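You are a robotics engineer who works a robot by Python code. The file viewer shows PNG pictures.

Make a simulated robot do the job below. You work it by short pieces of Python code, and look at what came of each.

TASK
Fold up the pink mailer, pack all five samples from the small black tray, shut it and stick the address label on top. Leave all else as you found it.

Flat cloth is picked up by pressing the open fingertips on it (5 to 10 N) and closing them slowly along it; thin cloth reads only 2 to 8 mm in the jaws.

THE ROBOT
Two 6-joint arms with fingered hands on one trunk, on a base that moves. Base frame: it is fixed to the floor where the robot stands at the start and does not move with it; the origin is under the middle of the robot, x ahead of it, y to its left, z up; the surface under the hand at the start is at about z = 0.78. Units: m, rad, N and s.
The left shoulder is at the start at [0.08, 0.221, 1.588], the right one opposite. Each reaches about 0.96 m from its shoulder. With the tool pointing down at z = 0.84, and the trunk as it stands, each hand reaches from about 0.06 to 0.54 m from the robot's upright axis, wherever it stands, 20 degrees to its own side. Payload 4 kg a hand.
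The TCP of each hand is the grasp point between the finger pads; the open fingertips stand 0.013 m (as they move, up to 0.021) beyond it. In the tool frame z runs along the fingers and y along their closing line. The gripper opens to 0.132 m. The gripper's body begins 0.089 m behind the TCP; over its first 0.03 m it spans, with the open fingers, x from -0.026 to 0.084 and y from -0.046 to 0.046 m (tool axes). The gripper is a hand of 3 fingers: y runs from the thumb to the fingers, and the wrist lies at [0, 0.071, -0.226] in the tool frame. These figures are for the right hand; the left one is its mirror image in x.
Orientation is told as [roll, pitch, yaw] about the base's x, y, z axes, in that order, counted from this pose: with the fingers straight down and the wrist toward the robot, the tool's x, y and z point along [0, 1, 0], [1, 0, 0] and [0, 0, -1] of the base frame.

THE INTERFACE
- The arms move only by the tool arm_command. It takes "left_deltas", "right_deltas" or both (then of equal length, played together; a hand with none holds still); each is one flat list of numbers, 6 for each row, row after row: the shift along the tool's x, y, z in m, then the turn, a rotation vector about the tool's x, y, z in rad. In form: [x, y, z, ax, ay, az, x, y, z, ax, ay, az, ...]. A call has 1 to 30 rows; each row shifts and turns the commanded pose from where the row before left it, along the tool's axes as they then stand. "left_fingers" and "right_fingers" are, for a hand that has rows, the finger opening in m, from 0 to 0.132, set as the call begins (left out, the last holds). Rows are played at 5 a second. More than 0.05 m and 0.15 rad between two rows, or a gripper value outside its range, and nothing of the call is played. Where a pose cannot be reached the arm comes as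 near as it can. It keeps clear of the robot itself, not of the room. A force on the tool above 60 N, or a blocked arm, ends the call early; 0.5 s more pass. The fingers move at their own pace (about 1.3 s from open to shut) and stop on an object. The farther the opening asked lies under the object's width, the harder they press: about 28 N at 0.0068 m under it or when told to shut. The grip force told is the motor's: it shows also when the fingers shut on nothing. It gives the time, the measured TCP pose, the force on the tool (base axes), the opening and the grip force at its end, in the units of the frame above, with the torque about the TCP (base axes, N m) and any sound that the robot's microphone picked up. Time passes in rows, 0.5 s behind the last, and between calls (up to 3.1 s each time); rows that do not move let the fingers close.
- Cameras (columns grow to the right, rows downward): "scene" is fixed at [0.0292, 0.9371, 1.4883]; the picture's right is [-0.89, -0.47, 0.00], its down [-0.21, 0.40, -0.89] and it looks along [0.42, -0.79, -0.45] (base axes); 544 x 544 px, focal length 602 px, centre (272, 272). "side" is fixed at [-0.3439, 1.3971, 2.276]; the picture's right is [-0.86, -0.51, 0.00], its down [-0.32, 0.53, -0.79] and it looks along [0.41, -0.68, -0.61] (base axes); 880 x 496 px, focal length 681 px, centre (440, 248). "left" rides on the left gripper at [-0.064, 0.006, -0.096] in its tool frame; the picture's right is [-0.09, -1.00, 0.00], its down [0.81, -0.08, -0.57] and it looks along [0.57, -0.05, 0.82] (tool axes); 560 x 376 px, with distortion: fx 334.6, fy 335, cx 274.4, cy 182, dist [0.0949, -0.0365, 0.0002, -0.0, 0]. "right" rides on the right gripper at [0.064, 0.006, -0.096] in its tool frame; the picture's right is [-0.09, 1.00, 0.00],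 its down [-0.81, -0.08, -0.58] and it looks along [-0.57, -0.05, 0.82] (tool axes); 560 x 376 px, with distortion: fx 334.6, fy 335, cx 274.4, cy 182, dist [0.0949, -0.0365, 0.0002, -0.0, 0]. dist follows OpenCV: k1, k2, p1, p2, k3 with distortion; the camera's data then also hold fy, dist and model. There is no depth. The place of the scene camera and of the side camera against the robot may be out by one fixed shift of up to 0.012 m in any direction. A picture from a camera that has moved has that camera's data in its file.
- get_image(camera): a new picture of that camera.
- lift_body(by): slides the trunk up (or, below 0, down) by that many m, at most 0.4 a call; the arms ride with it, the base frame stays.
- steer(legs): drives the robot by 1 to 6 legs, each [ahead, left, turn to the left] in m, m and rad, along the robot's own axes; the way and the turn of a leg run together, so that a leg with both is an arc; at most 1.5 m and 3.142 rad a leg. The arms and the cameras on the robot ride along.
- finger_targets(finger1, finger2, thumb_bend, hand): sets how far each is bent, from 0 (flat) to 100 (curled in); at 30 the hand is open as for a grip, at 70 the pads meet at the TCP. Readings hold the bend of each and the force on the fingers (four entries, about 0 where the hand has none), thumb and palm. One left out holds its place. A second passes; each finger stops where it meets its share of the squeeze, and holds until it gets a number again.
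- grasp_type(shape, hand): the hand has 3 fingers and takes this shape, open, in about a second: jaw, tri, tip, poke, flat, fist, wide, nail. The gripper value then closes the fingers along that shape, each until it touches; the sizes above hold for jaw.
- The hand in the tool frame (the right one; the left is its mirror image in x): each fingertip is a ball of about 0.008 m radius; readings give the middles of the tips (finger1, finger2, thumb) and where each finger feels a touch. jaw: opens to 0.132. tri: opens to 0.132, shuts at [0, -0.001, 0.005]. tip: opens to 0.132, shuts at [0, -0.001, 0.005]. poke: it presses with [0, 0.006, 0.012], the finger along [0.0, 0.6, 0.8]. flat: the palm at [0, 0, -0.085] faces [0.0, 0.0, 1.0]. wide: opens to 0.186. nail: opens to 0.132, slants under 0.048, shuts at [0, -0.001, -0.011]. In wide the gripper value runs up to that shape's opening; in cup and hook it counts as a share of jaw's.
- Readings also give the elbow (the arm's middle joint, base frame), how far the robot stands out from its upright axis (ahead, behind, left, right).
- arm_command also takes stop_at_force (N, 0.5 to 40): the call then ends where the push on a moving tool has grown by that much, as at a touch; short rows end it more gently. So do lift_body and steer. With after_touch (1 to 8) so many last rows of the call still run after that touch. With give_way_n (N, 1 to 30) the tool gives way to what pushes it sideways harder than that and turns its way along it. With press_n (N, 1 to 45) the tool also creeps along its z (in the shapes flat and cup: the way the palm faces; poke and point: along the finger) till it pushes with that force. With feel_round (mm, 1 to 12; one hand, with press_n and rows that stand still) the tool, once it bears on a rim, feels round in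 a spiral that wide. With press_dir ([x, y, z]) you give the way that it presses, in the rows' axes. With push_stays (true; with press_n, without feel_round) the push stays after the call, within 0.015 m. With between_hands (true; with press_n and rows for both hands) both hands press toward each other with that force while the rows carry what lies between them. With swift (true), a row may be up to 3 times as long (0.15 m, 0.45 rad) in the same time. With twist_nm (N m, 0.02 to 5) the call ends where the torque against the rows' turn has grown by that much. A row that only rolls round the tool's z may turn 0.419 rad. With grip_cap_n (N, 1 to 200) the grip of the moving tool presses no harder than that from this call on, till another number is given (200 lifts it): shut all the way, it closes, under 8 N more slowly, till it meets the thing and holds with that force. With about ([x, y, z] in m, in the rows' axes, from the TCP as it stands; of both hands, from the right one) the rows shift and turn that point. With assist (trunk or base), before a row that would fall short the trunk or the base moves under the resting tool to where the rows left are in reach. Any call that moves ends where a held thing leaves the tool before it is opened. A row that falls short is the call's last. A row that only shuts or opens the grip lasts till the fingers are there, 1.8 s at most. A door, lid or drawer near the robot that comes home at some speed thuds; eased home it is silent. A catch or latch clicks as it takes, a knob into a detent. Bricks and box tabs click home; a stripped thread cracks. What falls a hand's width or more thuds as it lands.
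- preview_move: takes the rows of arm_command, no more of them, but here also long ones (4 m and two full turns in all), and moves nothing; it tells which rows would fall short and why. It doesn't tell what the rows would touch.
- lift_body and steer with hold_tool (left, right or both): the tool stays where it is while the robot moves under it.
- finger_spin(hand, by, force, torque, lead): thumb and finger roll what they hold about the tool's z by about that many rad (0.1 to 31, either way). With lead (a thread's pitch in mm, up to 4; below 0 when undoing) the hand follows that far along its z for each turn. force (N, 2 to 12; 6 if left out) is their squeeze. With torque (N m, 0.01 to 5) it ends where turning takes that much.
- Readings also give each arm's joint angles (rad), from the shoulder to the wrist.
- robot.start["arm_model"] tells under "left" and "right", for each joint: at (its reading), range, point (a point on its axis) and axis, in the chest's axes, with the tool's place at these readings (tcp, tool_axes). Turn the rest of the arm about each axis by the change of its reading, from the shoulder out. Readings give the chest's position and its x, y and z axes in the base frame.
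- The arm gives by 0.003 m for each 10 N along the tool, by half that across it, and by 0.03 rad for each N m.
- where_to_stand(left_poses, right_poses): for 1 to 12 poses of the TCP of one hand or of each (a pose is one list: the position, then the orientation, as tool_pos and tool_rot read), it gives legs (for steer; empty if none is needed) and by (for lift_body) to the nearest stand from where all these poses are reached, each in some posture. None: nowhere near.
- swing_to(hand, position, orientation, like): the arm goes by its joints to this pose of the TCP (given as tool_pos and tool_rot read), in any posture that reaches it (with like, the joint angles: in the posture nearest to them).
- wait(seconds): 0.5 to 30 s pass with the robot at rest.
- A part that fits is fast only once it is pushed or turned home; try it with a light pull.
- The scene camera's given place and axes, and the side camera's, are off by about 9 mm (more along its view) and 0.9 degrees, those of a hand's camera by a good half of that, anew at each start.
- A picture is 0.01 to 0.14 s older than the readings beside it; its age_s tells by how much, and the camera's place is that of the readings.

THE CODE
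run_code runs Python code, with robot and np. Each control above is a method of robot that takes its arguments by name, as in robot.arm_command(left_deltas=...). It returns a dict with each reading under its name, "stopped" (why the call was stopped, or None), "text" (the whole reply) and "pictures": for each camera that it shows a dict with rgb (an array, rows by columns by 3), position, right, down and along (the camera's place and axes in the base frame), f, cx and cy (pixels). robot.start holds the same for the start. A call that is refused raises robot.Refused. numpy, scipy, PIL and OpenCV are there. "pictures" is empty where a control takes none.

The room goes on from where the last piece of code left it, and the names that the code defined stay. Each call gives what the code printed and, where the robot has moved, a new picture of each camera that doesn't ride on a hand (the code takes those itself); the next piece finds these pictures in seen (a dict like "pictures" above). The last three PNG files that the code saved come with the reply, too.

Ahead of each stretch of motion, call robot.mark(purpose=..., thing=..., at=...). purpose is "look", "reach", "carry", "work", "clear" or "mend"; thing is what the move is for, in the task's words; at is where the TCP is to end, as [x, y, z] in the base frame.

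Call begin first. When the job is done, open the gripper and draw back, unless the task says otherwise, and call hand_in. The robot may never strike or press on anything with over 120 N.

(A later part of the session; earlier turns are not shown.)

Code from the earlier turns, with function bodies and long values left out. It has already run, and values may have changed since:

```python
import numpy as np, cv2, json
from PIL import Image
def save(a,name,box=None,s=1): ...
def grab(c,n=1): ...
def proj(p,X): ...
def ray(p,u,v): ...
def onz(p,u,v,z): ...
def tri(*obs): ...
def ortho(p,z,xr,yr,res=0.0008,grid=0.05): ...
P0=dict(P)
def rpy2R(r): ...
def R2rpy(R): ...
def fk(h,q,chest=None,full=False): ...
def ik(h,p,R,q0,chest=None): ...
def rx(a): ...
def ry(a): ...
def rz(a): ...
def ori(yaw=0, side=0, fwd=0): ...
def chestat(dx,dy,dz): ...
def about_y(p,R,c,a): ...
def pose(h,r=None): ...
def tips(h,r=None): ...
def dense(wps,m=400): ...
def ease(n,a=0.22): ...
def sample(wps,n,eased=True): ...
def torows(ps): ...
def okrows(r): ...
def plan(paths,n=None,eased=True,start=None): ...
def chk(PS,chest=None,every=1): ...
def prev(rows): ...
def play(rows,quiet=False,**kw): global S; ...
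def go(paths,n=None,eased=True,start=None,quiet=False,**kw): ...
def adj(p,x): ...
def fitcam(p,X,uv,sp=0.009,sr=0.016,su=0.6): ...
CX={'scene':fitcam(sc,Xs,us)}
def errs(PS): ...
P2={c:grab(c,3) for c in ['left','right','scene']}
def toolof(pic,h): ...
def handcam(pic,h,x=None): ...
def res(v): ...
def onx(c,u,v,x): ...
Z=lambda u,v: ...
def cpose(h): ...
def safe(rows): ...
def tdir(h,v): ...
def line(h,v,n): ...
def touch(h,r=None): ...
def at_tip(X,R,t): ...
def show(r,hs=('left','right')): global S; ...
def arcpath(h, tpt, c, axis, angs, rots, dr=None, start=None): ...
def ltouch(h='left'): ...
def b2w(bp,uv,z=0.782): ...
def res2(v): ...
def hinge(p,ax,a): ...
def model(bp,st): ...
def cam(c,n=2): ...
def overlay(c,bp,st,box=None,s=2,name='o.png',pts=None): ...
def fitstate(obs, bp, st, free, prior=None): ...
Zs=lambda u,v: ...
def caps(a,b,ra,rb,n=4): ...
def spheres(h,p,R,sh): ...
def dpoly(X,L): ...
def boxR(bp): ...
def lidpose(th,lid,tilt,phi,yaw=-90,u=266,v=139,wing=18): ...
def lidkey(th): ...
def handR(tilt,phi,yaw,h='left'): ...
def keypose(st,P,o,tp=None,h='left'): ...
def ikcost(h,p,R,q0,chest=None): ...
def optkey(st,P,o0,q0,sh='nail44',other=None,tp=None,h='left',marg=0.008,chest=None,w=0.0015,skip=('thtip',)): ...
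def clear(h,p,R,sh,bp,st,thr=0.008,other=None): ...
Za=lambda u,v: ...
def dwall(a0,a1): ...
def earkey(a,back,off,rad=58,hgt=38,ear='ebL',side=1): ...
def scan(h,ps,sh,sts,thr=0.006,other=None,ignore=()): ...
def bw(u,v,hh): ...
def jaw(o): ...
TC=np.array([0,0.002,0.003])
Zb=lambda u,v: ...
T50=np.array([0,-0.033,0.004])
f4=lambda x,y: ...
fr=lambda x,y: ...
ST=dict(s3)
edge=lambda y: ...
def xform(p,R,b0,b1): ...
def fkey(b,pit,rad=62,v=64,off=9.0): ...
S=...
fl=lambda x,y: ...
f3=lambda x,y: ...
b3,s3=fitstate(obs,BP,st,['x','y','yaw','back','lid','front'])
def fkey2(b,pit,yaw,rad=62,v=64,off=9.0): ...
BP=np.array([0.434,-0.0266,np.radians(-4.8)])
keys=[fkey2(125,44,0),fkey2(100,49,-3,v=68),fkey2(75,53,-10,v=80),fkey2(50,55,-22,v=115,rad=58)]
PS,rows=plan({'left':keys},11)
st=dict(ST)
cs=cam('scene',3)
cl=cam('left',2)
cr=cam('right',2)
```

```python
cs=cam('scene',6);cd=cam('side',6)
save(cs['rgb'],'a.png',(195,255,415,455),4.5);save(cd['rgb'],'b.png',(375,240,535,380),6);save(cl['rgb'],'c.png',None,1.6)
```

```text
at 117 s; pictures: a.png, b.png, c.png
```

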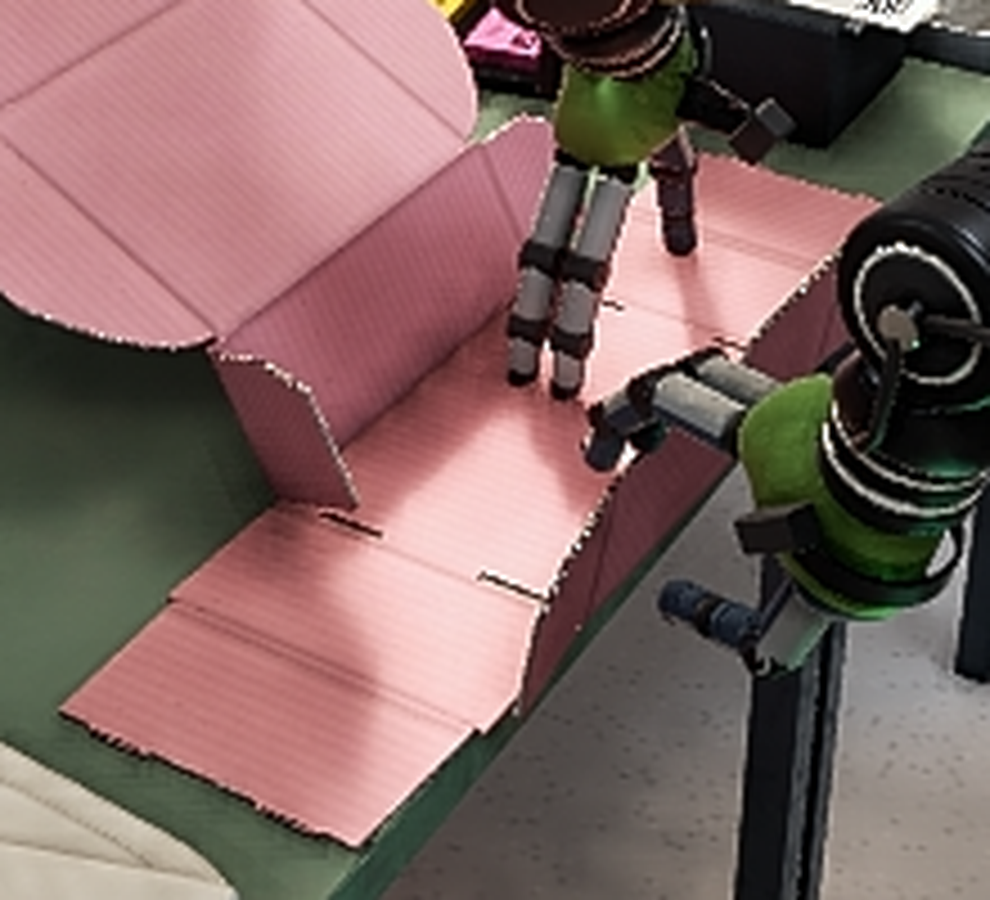

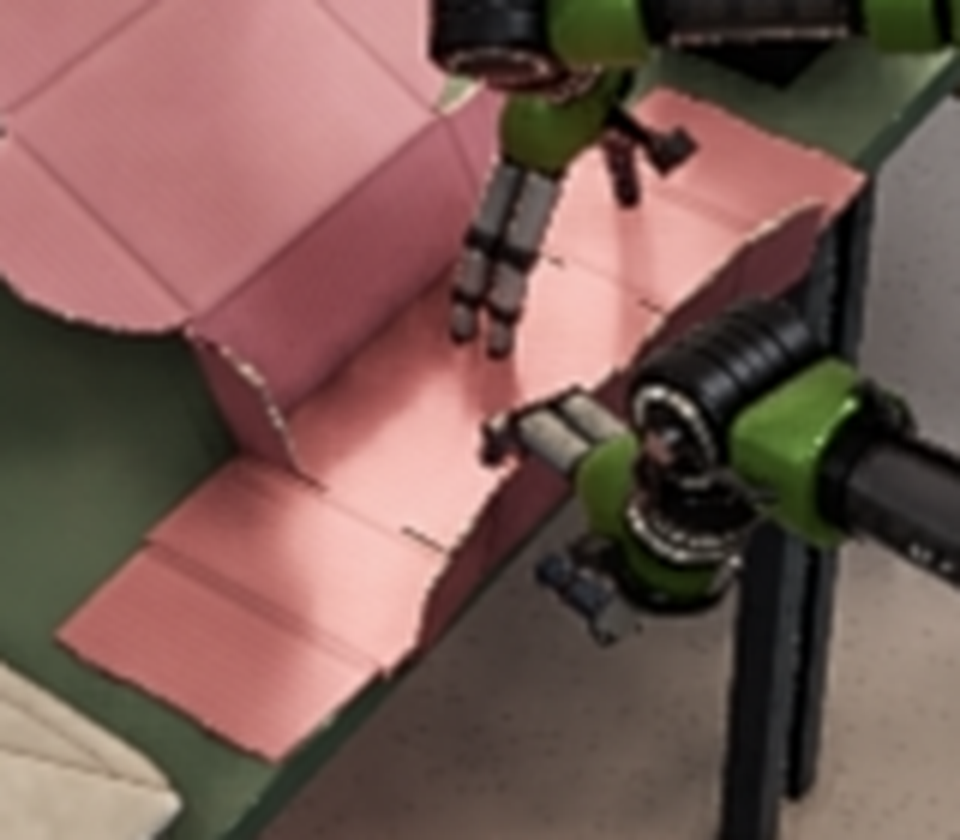

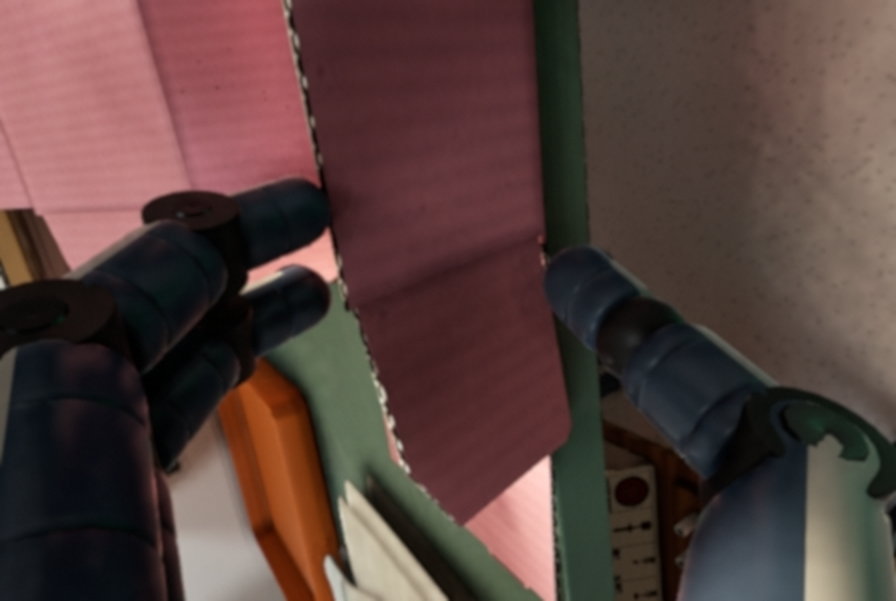

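```python
fa=lambda x,y:(195+x/4.5,255+y/4.5);fb=lambda x,y:(375+x/6,240+y/6)
obs=[(cs,('inL',71.5,283),fa(60,711)),(cs,('inL',-71.5,283),fa(357,847)),(cs,('floor',56,112.5),fa(322,513)),(cs,('floor',25,112.5),fa(381,534)),(cs,('floor',-25,112.5),fa(479,573)),(cs,('outL',-79.5,198),fa(484,734)),(cs,('outL',79.5,198),fa(167,598)),
(cs,('back',156,116),fa(217,347)),(cs,('ebL',138,189),fa(312,394)),(cs,('ebL',82,188),fa(357,504)),
(cd,('inR',-71.5,-283),fb(866,175)),(cd,('inR',71.5,-283),fb(655,86)),(cd,('inL',-71.5,283),fb(276,761)),(cd,('inL',71.5,283),fb(56,636)),(cd,('efR',-138,-189),fb(822,202)),
(cr,('floor',25,-112.5),fr(412,840)),(cr,('floor',56,-112.5),fr(423,940)),
(cl,('front',-155.7,116),fl(355,307)),(cl,('efL',-138,189),fl(463,525)),(cl,('efL',-82,188),fl(569,437)),(cl,('front',-78,116),fl(538,238))]
b3,s3=fitstate(obs,BP,st,['x','y','yaw','back','front','efL','efR','ebL'])
overlay(cl,b3,s3,None,1.6,'c.png');overlay(cr,b3,dict(s3,ebR=-5),None,1.6,'b.png')
for v,u in((185,-79.5),(-185,-79.5),(260,-72.5),(-260,-72.5)):
    X=b2w(b3,[u/1000,v/1000]);print(v,'overhang',round((edge(X[1])-X[0])*1000,1))
```

```text
bp [ 0.433  -0.0265] -5.47 {'back': np.float64(64.5), 'lid': -35.5, 'wingL': np.float64(3.2), 'ebL': np.float64(70.3), 'flap': np.float64(-5.2), 'ebR': np.float64(-13.6), 'front': np.float64(79.5), 'efL': np.float64(-6.9), 'efR': np.float64(-7.2)} res [-1.1, 0.1, -0.9, 0.2, -0.2, -0.3, -0.3, 0.1, -0.4, -0.2, 0.4, -1.1, -0.5, -0.9, -1.0, -0.7, 0.0, -0.4, 0.4, 1.0, 0.5, -1.1, 1.0, -1.3, -0.1, 0.7, -1.0, 0.6, 1.2, -1.6, 0.8, 0.6, 0.5, -1.3, -1.1, 0.8, -0.1, 2.2, -0.4, -2.3, 1.6, -2.9]
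185 overhang 6.2
-185 overhang 19.1
260 overhang -3.4
-260 overhang 14.7
at 117 s; pictures: c.png, b.png
```

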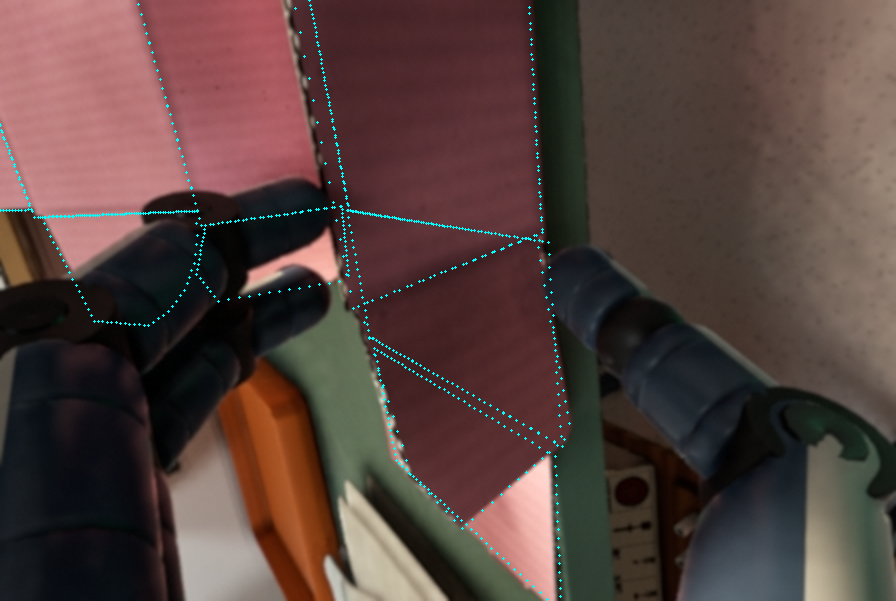

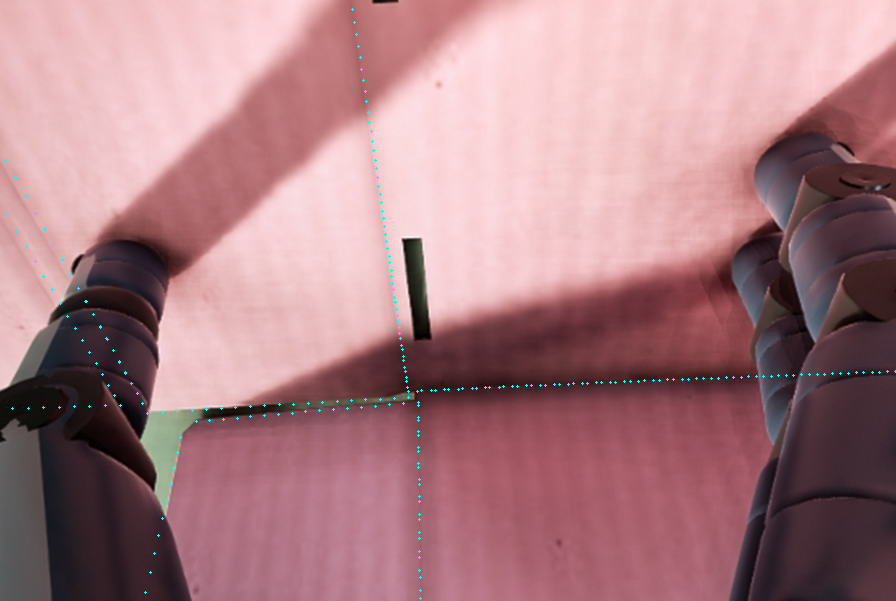

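```python
BP=b3.copy();ST=dict(s3);ST.update(front=80.5,ebR=-5.)
T85=np.array([0,-0.051,0.004])
def ekey(ear,a,wall,off,rad,hgt,o,h='left',tp=None):
    st,P=earkey(a,wall,off,rad,hgt,ear,1 if ear[2]=='L' else -1);return keypose(st,P,o,T85 if tp is None else tp,h),st
K=[(-7,80.5,24,54,34,(55,0,-36)),(15,88,9,54,32,(55,0,-50)),(50,88,9,54,32,(55,0,-68)),(90,82,9,54,32,(54,0,-86)),(118,75,9,54,32,(53,0,-96)),(140,70,9,54,32,(52,0,-100))]
oth=spheres('right',*pose('right'),'jaw132');q=S['left_joint angles'];keys=[]
for k in K:
    (p,R),st=ekey('efL',*k);keys.append((p,R));c,q=ikcost('left',p,R,q)
    print(k,np.round(p,3),round(c,1),np.round(q,2),clear('left',p,R,'jaw85',BP,st,thr=0.012,other=oth))
PS,rows=plan({'left':keys},16);print(len(rows['left']),safe(rows))
scan('left',PS['left'][:6],lambda i:jaw(min(0.085,0.05+0.012*i)),[ST],thr=0.008,other=oth)
```

```text
(-7, 80.5, 24, 54, 34, (55, 0, -36)) [0.356 0.133 0.854] 7.5 [ 0.02 -0.36  0.    1.84  0.18 -1.29 -0.78] []
(15, 88, 9, 54, 32, (55, 0, -50)) [0.391 0.129 0.857] 0.0 [ 0.08 -0.19  0.    1.71  0.23 -1.4  -1.08] [('th', 'efL', 9.8), ('thtip', 'efL', -0.0)]
(50, 88, 9, 54, 32, (55, 0, -68)) [0.413 0.11  0.858] 0.0 [ 0.07 -0.03  0.    1.55  0.25 -1.47 -1.37] [('th', 'efL', 11.6), ('thtip', 'efL', -0.0)]
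(90, 82, 9, 54, 32, (54, 0, -86)) [0.416 0.074 0.864] 0.0 [-0.02  0.1   0.    1.43  0.24 -1.54 -1.59] [('thtip', 'efL', 0.0)]
(118, 75, 9, 54, 32, (53, 0, -96)) [0.402 0.048 0.868] 0.0 [-0.1   0.12  0.    1.42  0.22 -1.57 -1.68] [('th', 'efL', 11.9), ('thtip', 'efL', -0.0)]
(140, 70, 9, 54, 32, (52, 0, -100)) [0.385 0.031 0.868] 0.0 [-0.15  0.11  0.    1.45  0.21 -1.58 -1.69] [('th', 'efL', 10.5), ('thtip', 'efL', 0.0)]
16 True
  near: {('f2tip', 'front'): (2.3, 0), ('f1tip', 'front'): (-2.1, 0), ('f2tip', 'efL'): (3.3, 0), ('th', 'efL'): (-0.7, 5), ('thtip', 'efL'): (-6.1, 5)}
at 117 s; pictures: scene, side
```

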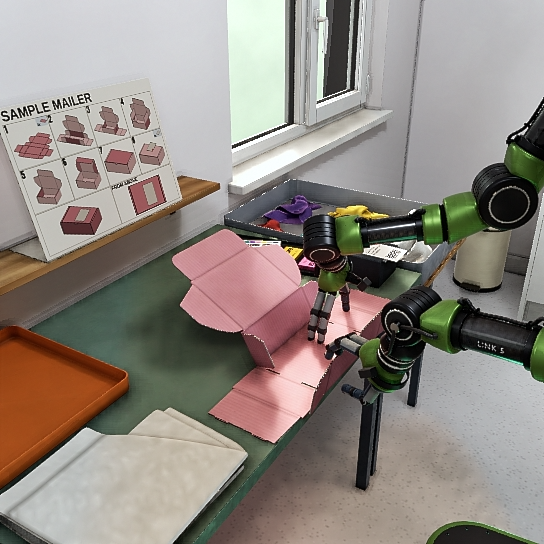

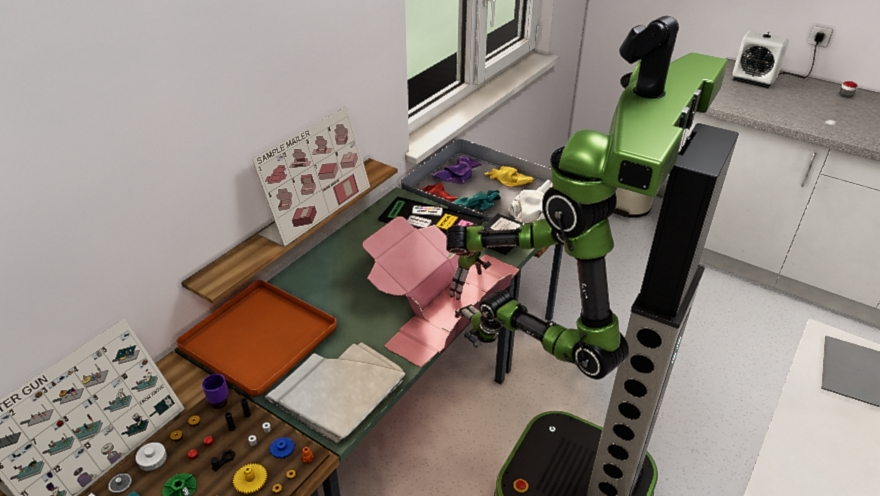

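```python
robot.mark(purpose='work',thing='front left ear of the pink mailer (fold in)',at=keys[-1][0].tolist())
PS,rows=plan({'left':keys},20)
r=play(rows,left_fingers=0.085);show(S,('right',))
st=dict(ST,front=70,efL=140)
cs=cam('scene',3);cl=cam('left',2);cr=cam('right',2)
overlay(cs,BP,st,(130,160,430,470),3,'a.png')
Image.fromarray(np.vstack([overlay(cl,BP,st,None,1.6,None),overlay(cr,BP,st,None,1.6,None)])).save('c.png')
```

```text
t 122.9 stopped None
left pos [0.383, 0.0306, 0.8668] rot [ 1.000e-01 -5.180e+01 -1.057e+02] F [0.9, 0.8, 1.0] T [0.03, -0.02, -0.01] open 0.0833 grip 0.1
    ff [0.0, 0.1, 0.1, 0.0, 0.9, 0.1] bend [44.0, 44.0, 46.0] q [-0.154, 0.091, 0.0, 1.471, 0.202, -1.587, -1.695]
    tips [[0.3618, -0.0013, 0.903], [0.3845, -0.0059, 0.9024], [0.3909, 0.0579, 0.8239]] touch [None, None, array([0.385 , 0.0552, 0.8147])]
  > stops so far: 1, the hardest at 66 N
t 122.9 stopped None
right pos [0.4486, -0.1313, 0.7937] rot [-0.1 -0.3 86.1] F [-2.2, -2.2, 25.4] T [0.26, 0.07, -0.26] open 0.1319 grip 0.2
    ff [10.1, 4.6, 0.1, 0.0, 11.5, 0.0] bend [30.0, 30.0, 30.0] q [-0.342, 0.281, 0.0, 1.091, -0.628, -1.672, -1.122]
    tips [[0.4411, -0.0562, 0.7889], [0.466, -0.0587, 0.7887], [0.4431, -0.2058, 0.7899]] touch [array([ 0.442 , -0.0539,  0.7839]), array([ 0.4644, -0.0583,  0.7829]), array([ 0.443 , -0.2062,  0.783 ])]
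  > stops so far: 1, the hardest at 66 N
at 123 s; pictures: scene, side, a.png, c.png
```

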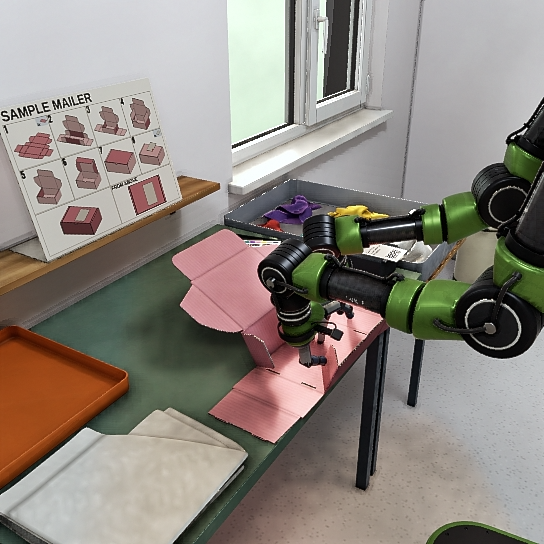

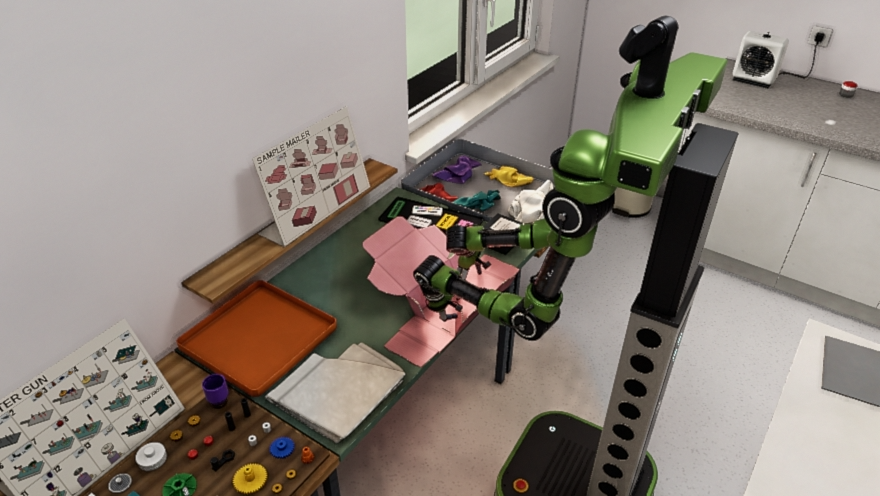

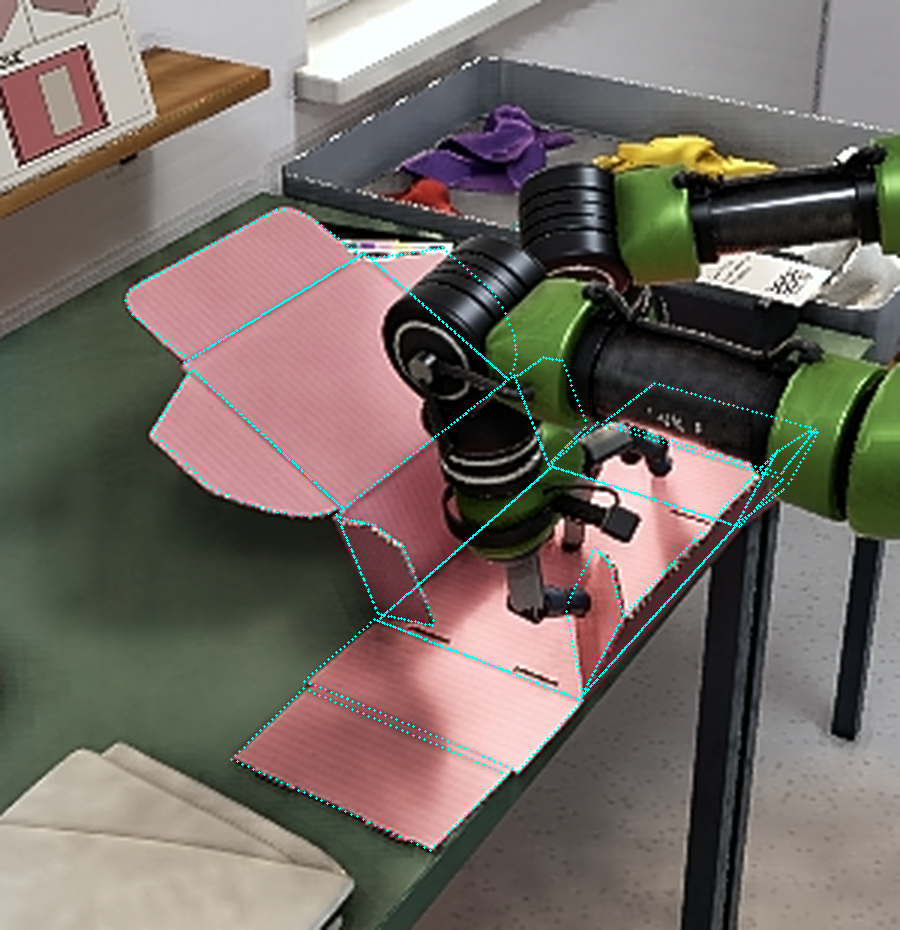

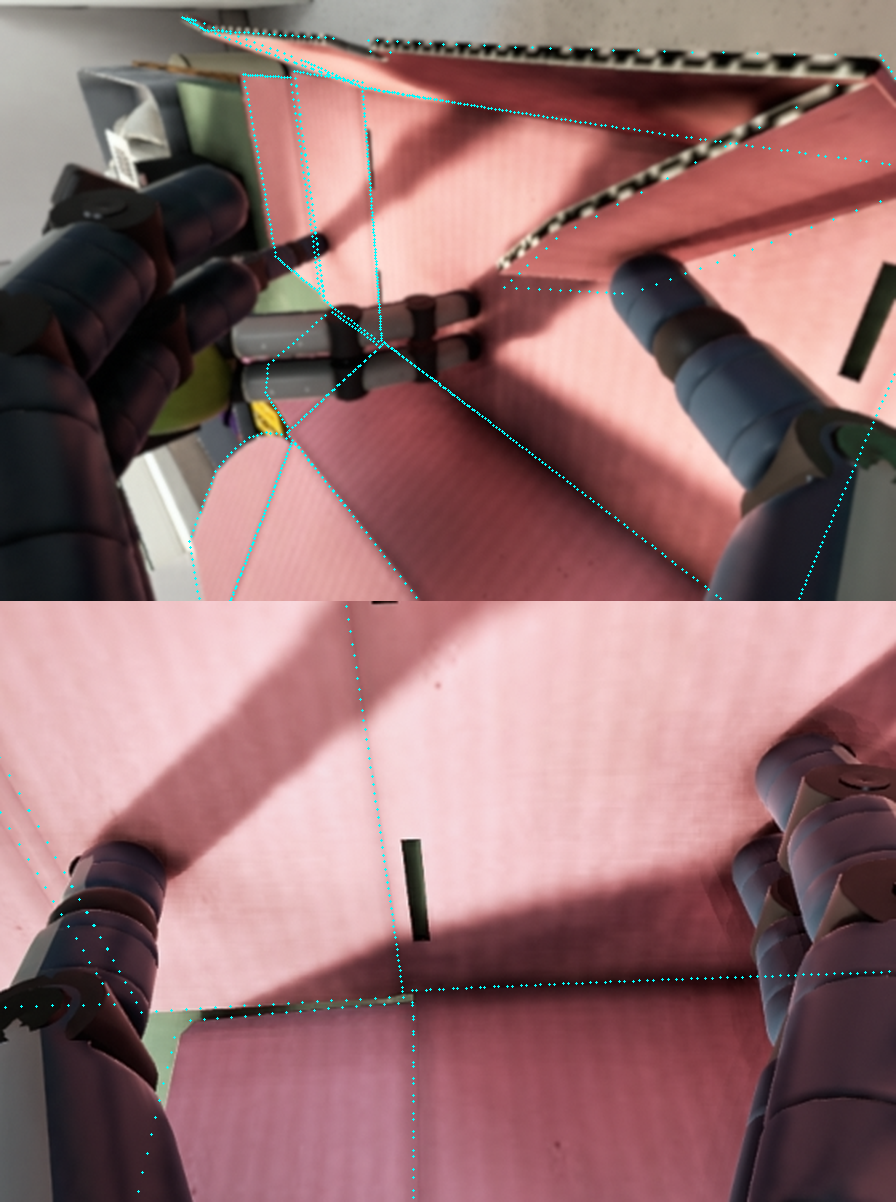

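```python
save(cs['rgb'],'a.png',(320,210,440,310),7)
save(P2['right']['rgb'],'b.png',None,1.6)
c0=adj(P0['scene'],CX['scene']) if 'scene' in P0 else None
d0=adj(P0['side'],CX['side'])
Image.fromarray(np.hstack([np.array(Image.fromarray(c0['rgb']).crop((330,220,430,300)).resize((700,560),Image.LANCZOS)),np.array(Image.fromarray(d0['rgb']).crop((470,205,545,265)).resize((700,560),Image.LANCZOS))])).save('c.png')
```

```text
at 123 s; pictures: a.png, b.png, c.png
```

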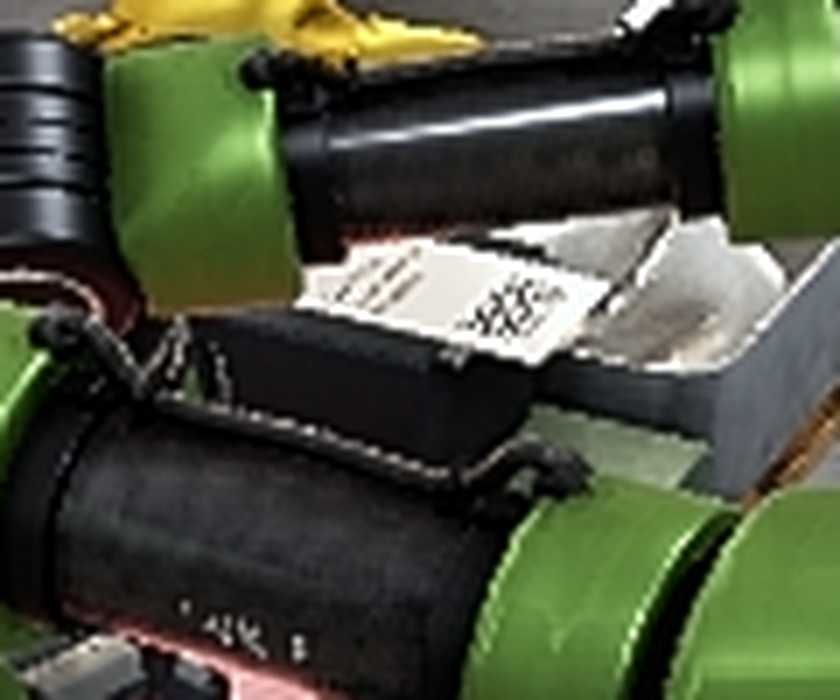

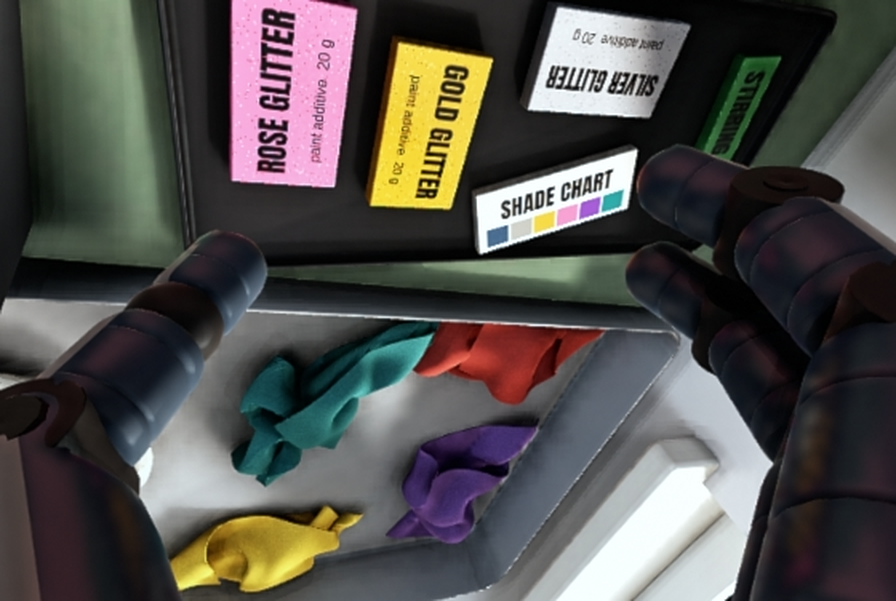

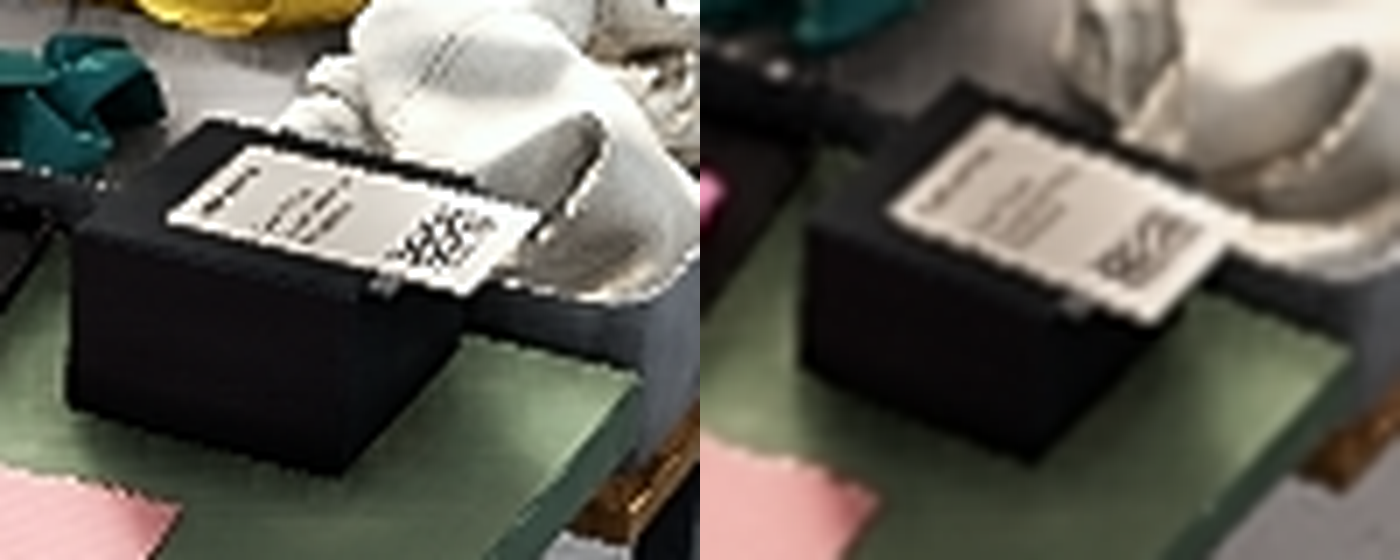

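```python
g1=lambda x,y:(330+x/7,220+y/7);g2=lambda x,y:(470+(x-700)/9.333,205+y/9.333)
for nm,a,b in [('base FL',(340,476),(1035,463)),('base BL',(68,402),(803,362)),('top BL',(74,228),(806,224)),('top BR',(212,120),(962,78)),('lab BL',(167,219),(886,213)),('lab BR',(251,146),(990,113)),('lab FL',(463,296),(1148,324)),('lab FR',(543,212),(1240,222))]:
    X,e=tri((c0,*g1(*a)),(d0,*g2(*b)));print(nm,np.round(X,4),e, np.round(onz(c0,*g1(*a),0.78),4) if 'base' in nm else '')
DISP=(np.array([0.385,-0.47,0.78]),np.array([0.565,-0.342,0.875]))
def obst(h,p,R,sh,boxes=None):
    best=(9,None)
    for lo,hi in boxes or [DISP]:
        for k,L in spheres(h,p,R,sh).items():
            for c,r in L:
                d=np.linalg.norm(np.maximum(0,np.maximum(lo-c,c-hi)))-r
                if d<best[0]: best=(d,k)
    return round(best[0]*1000),best[1]
ST.update(efL=73.)
# left hold
RLh=handR(30,0,-90);pLh=at_tip(bw(-5,5,10),RLh,TC)
c,q=ikcost('left',pLh,RLh,S['left_joint angles']);print('hold',np.round(pLh,3),c,np.round(q,2),clear('left',pLh,RLh,'jaw0',BP,ST,thr=0.02))
othL=spheres('left',pLh,RLh,'jaw0')
KB=[(-5,64.5,22,54,34,(55,0,-92)),(15,72,9,54,32,(55,0,-92)),(50,72,9,54,32,(55,0,-90)),(90,64,9,54,32,(54,0,-86)),(118,57,9,54,32,(53,0,-80)),(138,53,9,54,32,(52,0,-74))]
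q=S['right_joint angles']
for k in KB:
    (p,R),st=ekey('ebR',*k,h='right');c,q=ikcost('right',p,R,q)
    print(k,np.round(p,3),round(c,1),np.round(q,2),clear('right',p,R,'jaw85',BP,st,thr=0.012,other=othL),obst('right',p,R,'jaw85'))
for k in K:
    (p,R),st=ekey('efR',*k,h='right');st['ebR']=70;c,q=ikcost('right',p,R,q)
    print(k,np.round(p,3),round(c,1),np.round(q,2),clear('right',p,R,'jaw85',BP,st,thr=0.012,other=othL),obst('right',p,R,'jaw85'))
```

```text
base FL [ 0.4056 -0.3356  0.7885] [array([-0.2, -0.1]), array([0.1, 0. ])] [ 0.4096 -0.3505  0.78  ]
base BL [ 0.5148 -0.3531  0.7832] [array([0.2, 0.1]), array([-0.2, -0.1])] [ 0.5178 -0.3593  0.78  ]
top BL [ 0.5098 -0.3383  0.8612] [array([0.5, 0.2]), array([-0.4, -0.2])] 
top BR [ 0.5023 -0.4571  0.859 ] [array([0.1, 0. ]), array([-0.1, -0.1])] 
lab BL [ 0.4832 -0.3559  0.864 ] [array([-0.2, -0.1]), array([0.1, 0. ])] 
lab BR [ 0.4816 -0.4411  0.8591] [array([-0.1, -0.1]), array([0., 0.])] 
lab FL [ 0.3696 -0.3448  0.863 ] [array([0.2, 0.1]), array([-0.2, -0.1])] 
lab FR [ 0.3624 -0.4112  0.8698] [array([-0.2, -0.1]), array([0.1, 0.1])] 
hold [ 0.429 -0.018  0.792] 5.4008336790168525e-06 [-0.42  0.28  0.    1.1  -0.17 -1.44 -1.22] [('th', 'table', 8.2), ('f2', 'table', 15.4), ('thtip', 'table', 4.6), ('f1', 'table', 15.4), ('f2tip', 'table', 2.2), ('f1tip', 'table', 2.2), ('cam', 'front', 12.6)]
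(-5, 64.5, 22, 54, 34, (55, 0, -92)) [ 0.534 -0.179  0.844] 0.0 [ 0.2   0.49  0.    0.8   0.27 -1.34 -1.78] [('f2tip', 'lid', 10.2), ('f2tip', 'wingR', 10.2), ('th', 'ebR', 6.3)] (34, 'palm')
(15, 72, 9, 54, 32, (55, 0, -92)) [ 0.5   -0.178  0.857] 0.0 [ 0.21  0.34  0.    1.07  0.26 -1.46 -1.76] [('th', 'ebR', 1.3), ('thtip', 'ebR', 0.0)] (39, 'palm')
(50, 72, 9, 54, 32, (55, 0, -90)) [ 0.473 -0.163  0.867] 0.0 [ 0.2   0.23  0.    1.26  0.26 -1.52 -1.68] [('th', 'ebR', 8.2), ('thtip', 'ebR', 0.0)] (57, 'palm')
(90, 64, 9, 54, 32, (54, 0, -86)) [ 0.468 -0.129  0.877] 0.0 [ 0.12  0.16  0.    1.39  0.25 -1.54 -1.52] [('thtip', 'ebR', -0.0)] (95, 'palm')
(118, 57, 9, 54, 32, (53, 0, -80)) [ 0.482 -0.103  0.879] 0.0 [ 0.04  0.15  0.    1.41  0.22 -1.52 -1.35] [('thtip', 'ebR', 0.0)] (123, 'palm')
(138, 53, 9, 54, 32, (52, 0, -74)) [ 0.497 -0.088  0.875] 0.0 [-0.01  0.16  0.    1.39  0.2  -1.48 -1.19] [('thtip', 'ebR', -0.0)] (140, 'palm')
(-7, 80.5, 24, 54, 34, (55, 0, -36)) [ 0.327 -0.168  0.854] 47.7 [ 0.12 -0.47  0.    1.91  0.17 -1.23 -0.69] [] (162, 'palm')
(15, 88, 9, 54, 32, (55, 0, -50)) [ 0.363 -0.171  0.857] 0.0 [ 0.21 -0.32  0.    1.82  0.22 -1.36 -1.02] [('th', 'efR', 9.8), ('thtip', 'efR', -0.0)] (112, 'palm')
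(50, 88, 9, 54, 32, (55, 0, -68)) [ 0.388 -0.156  0.858] 0.0 [ 0.21 -0.15  0.    1.68  0.25 -1.46 -1.32] [('th', 'efR', 11.6), ('thtip', 'efR', -0.0)] (80, 'palm')
(90, 82, 9, 54, 32, (54, 0, -86)) [ 0.398 -0.122  0.864] 0.0 [ 0.12 -0.03  0.    1.57  0.25 -1.54 -1.53] [('thtip', 'efR', 0.0)] (96, 'palm')
(118, 75, 9, 54, 32, (53, 0, -96)) [ 0.388 -0.094  0.868] 0.0 [ 0.04  0.01  0.    1.56  0.23 -1.58 -1.61] [('th', 'efR', 11.9), ('thtip', 'efR', -0.0)] (124, 'palm')
(140, 70, 9, 54, 32, (52, 0, -100)) [ 0.374 -0.074  0.868] 0.0 [-0.03 -0.01  0.    1.58  0.21 -1.58 -1.62] [('th', 'efR', 10.5), ('thtip', 'efR', 0.0)] (145, 'palm')
at 123 s; pictures: none, as the robot has not moved
```

```python
DISP=(np.array([0.365,-0.47,0.78]),np.array([0.522,-0.342,0.866]))
k1=ekey('efL',112,77,9,54,48,(50,0,-96))[0];k2=ekey('efL',85,80,10,54,76,(44,0,-93))[0]
R3=handR(38,0,-90);k3=(at_tip(bw(-15,105,104),R3,T85),R3)
RLh=handR(30,0,-90);pLh=at_tip(bw(4,5,10),RLh,TC)
PS,rows=plan({'left':[k1,k2,k3]},8)
scan('left',PS['left'],'jaw85',[ST],thr=0.006,other=oth,ignore=('efL',))
robot.mark(purpose='reach',thing='floor of the pink mailer (to hold it down)',at=pLh.tolist())
if safe(rows): r=play(rows)
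cs=cam('scene',3);cl=cam('left',2)
overlay(cs,BP,ST,(130,160,430,470),3,'a.png');overlay(cl,BP,ST,None,1.6,'c.png');None
```

```text
near: {}
t 125.1 stopped None
left pos [0.424, 0.0412, 0.9186] rot [  0.1 -38.2 -95.7] F [-0.4, -0.2, 0.2] T [0.02, 0.0, -0.01] open 0.0861 grip 0.1
    ff [0.1, 0.0, 0.1, 0.0, 0.0, 0.0] bend [44.0, 44.0, 44.0] q [-0.229, 0.143, 0.0, 1.63, -0.033, -1.777, -1.454]
    tips [[0.4079, -0.0013, 0.9452], [0.431, -0.0019, 0.945], [0.428, 0.0794, 0.883]] touch None
  > stops so far: 1, the hardest at 66 N
at 125 s; pictures: scene, side, a.png, c.png
```

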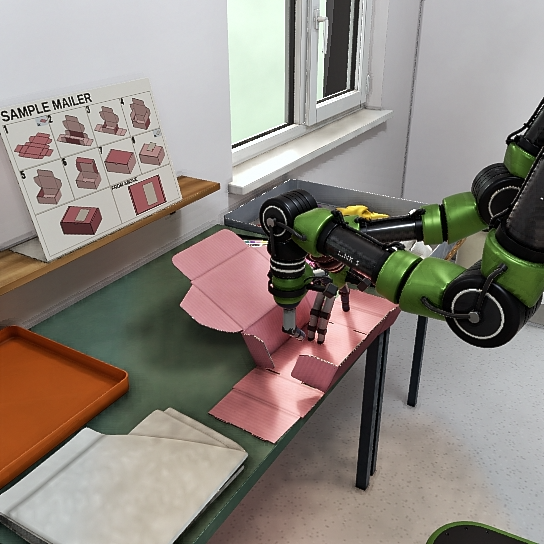

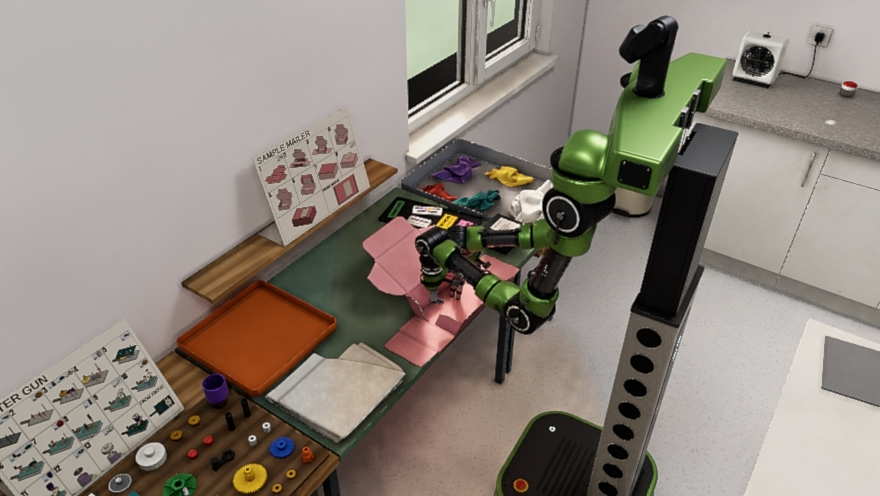

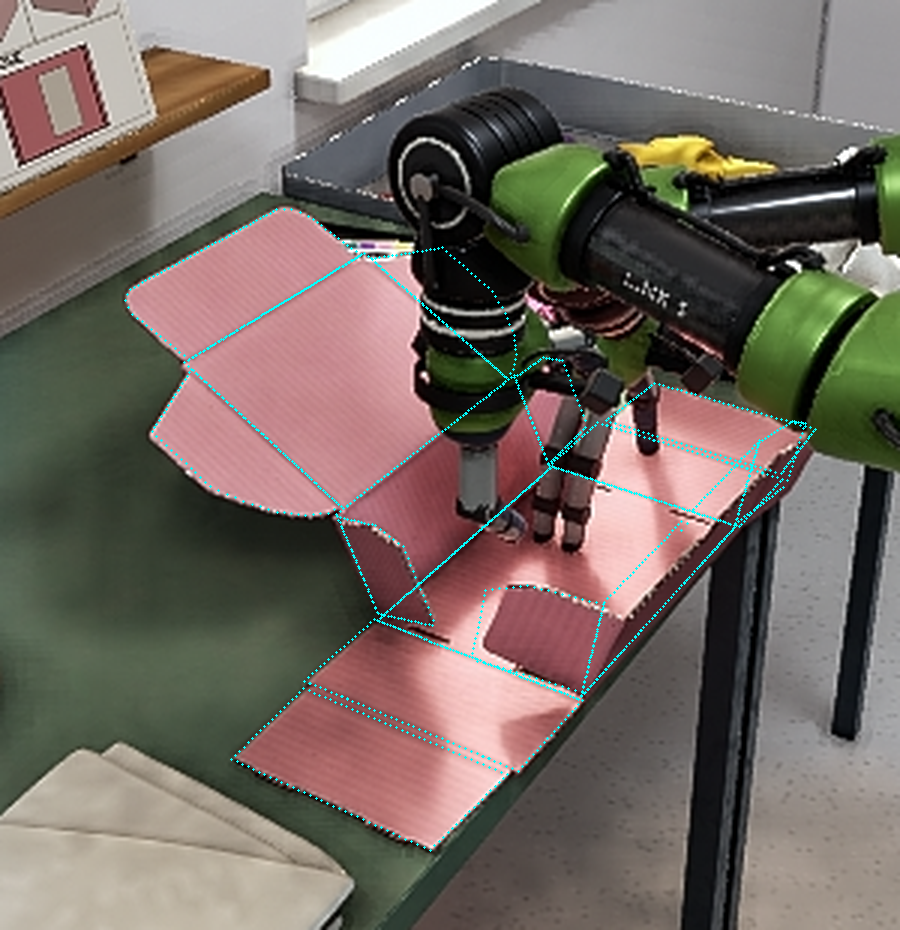

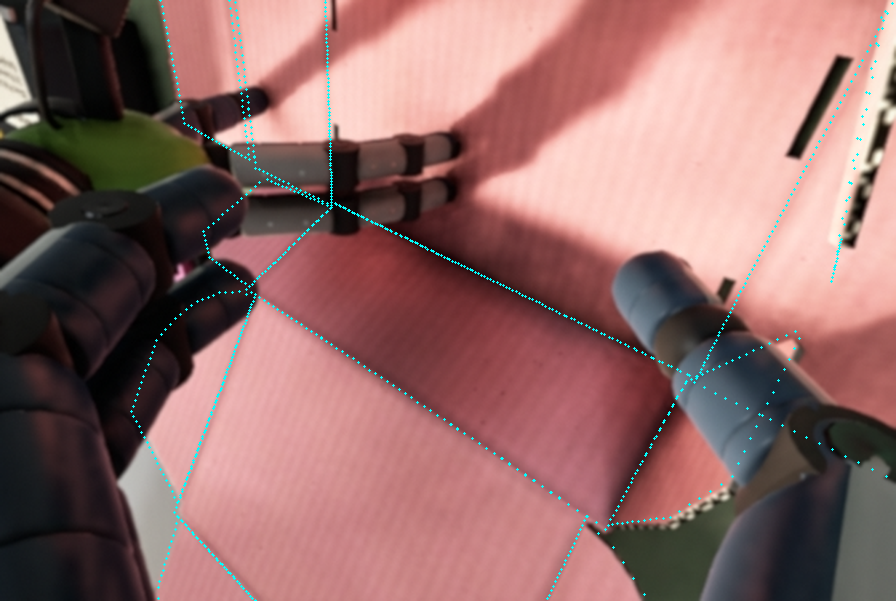

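```python
ST.update(front=69.,efL=73.)
def scan2(PS,shs,st,thr=0.008,ignore=()):
    worst={};n=len(next(iter(PS.values())))
    for i in range(n):
        P={h:(PS[h][i] if h in PS else pose(h)) for h in('left','right')};sh={h:(shs[h](i) if callable(shs[h]) else shs[h]) for h in P}
        for h in PS:
            o='left' if h=='right' else 'right';s_=st(i) if callable(st) else st
            for nm,k,d in clear(h,*P[h],sh[h],BP,s_,thr=thr,other=spheres(o,*P[o],sh[o])):
                if k in ignore: continue
                if (h[0],nm,k) not in worst or d<worst[(h[0],nm,k)][0]: worst[(h[0],nm,k)]=(d,i)
            d,nm=obst(h,*P[h],sh[h])
            if d<25 and ((h[0],nm,'disp') not in worst or d<worst[(h[0],nm,'disp')][0]): worst[(h[0],nm,'disp')]=(d,i)
    print('  near:',worst);return worst
def ramp(o0,o1,rows): return lambda i:jaw(o0+(o1-o0)*min(1,i/rows))
def tk(u,v,hh,o,h='right',tp=None):
    R=handR(*o,h);return at_tip(bw(u,v,hh),R,T85 if tp is None else tp),R
pr,Rr=pose('right');startR=(pr-np.array([0,0,0.0075]),Rr)
wR=[(pr+np.array([0.003,-0.012,0.035]),handR(8,0,-90,'right')),tk(55,-210,72,(36,0,-90)),tk(112,-212,55,(52,0,-92)),ekey('ebR',-5,64.5,24,58,36,(55,0,-92),h='right')[0]]
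pl,Rl=pose('left')
wL=[(pl+np.array([0.002,0.0,-0.002]),Rl),(at_tip(bw(0,42,95),handR(33,0,-90),TC),handR(33,0,-90)),(at_tip(bw(4,10,40),RLh,TC),RLh),(pLh+np.array([0,0,0.005]),RLh)]
PS,rows=plan({'right':wR,'left':wL},16,start={'right':startR});print(len(rows['left']),safe(rows))
for a in (5,11): scan2(PS,{'right':ramp(0.132,0.085,4),'left':ramp(0.085,0,a)},ST)
```

```text
16 True
  near: {('r', 'th', 'table'): (7.4, 0), ('r', 'f2', 'table'): (7.2, 0), ('r', 'thtip', 'table'): (-6.3, 0), ('r', 'f1', 'table'): (7.1, 0), ('r', 'f2tip', 'table'): (-6.5, 0), ('r', 'f1tip', 'table'): (-6.6, 0), ('r', 'thtip', 'ebR'): (4.4, 14), ('r', 'th', 'ebR'): (6.0, 15), ('l', 'f2tip', 'table'): (7.2, 16), ('l', 'f1tip', 'table'): (7.2, 16)}
  near: {('r', 'th', 'table'): (7.4, 0), ('r', 'f2', 'table'): (7.2, 0), ('r', 'thtip', 'table'): (-6.3, 0), ('r', 'f1', 'table'): (7.1, 0), ('r', 'f2tip', 'table'): (-6.5, 0), ('r', 'f1tip', 'table'): (-6.6, 0), ('r', 'thtip', 'ebR'): (4.4, 14), ('r', 'th', 'ebR'): (6.0, 15), ('l', 'f2tip', 'table'): (7.2, 16), ('l', 'f1tip', 'table'): (7.2, 16)}
at 125 s; pictures: scene, side
```

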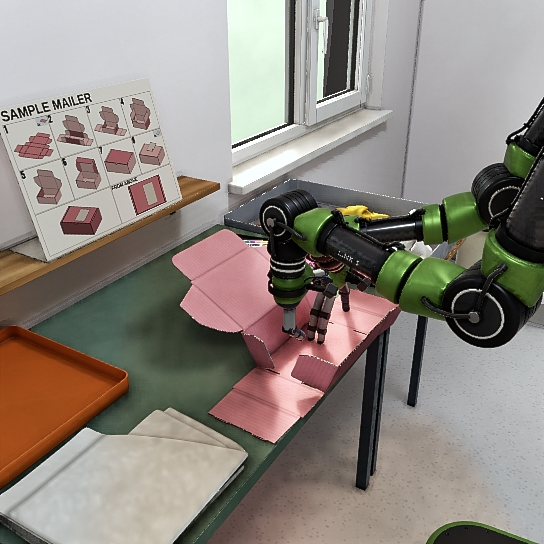

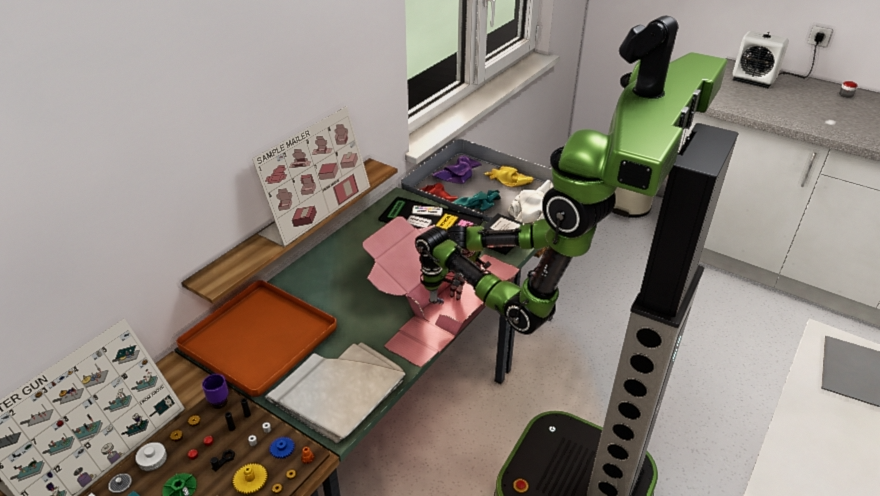

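```python
robot.mark(purpose='reach',thing='back right ear of the pink mailer',at=wR[-1][0].tolist())
rr=np.zeros((2,6));rr[:,2]=[-0.008,-0.014]
r=play({'right':rr},quiet=True);print(np.round(pose('right')[0],4))
PS,rows=plan({'right':wR,'left':wL},16)
if safe(rows): r=play(rows,left_fingers=0.0,right_fingers=0.085)
for h in PS: print(h,np.round((pose(h)[0]-PS[h][-1][0])*1000,1))
cs=cam('scene',3);cl=cam('left',2);cr=cam('right',2)
overlay(cs,BP,ST,(130,160,430,470),3,'a.png')
Image.fromarray(np.vstack([overlay(cl,BP,ST,None,1.6,None),overlay(cr,BP,ST,None,1.6,None)])).save('c.png')
```

```text
[ 0.4463 -0.1313  0.8047]
t 130.5 stopped None
right pos [0.5356, -0.183, 0.8461] rot [  0.2 -54.9  86.3] F [0.8, 0.3, -0.5] T [0.03, 0.0, -0.03] open 0.0856 grip 0.1
    ff [0.0, 0.1, 0.0, 0.0, 0.0, 0.0] bend [44.0, 44.0, 44.0] q [0.208, 0.461, 0.0, 0.864, 0.265, -1.368, -1.77]
    tips [[0.5259, -0.1498, 0.8841], [0.5498, -0.1508, 0.8849], [0.5334, -0.2101, 0.8011]] touch None
left pos [0.4377, -0.0175, 0.7968] rot [ -0.2 -30.1 -95.2] F [-0.3, 0.6, -0.4] T [0.02, 0.0, -0.02] open 0.0 grip 27.9
    ff [0.1, 0.1, 0.0, 0.0, 0.1, 0.0] bend [73.0, 72.0, 72.0] q [-0.414, 0.272, 0.0, 1.131, -0.166, -1.459, -1.229]
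    tips [[0.4252, -0.0187, 0.7938], [0.4491, -0.022, 0.7942], [0.4377, -0.0187, 0.7967]] touch None
  > stops so far: 1, the hardest at 66 N
right [-0.7 -0.2  1. ]
left [-0.1  1.2  0.2]
at 131 s; pictures: scene, side, a.png, c.png
```

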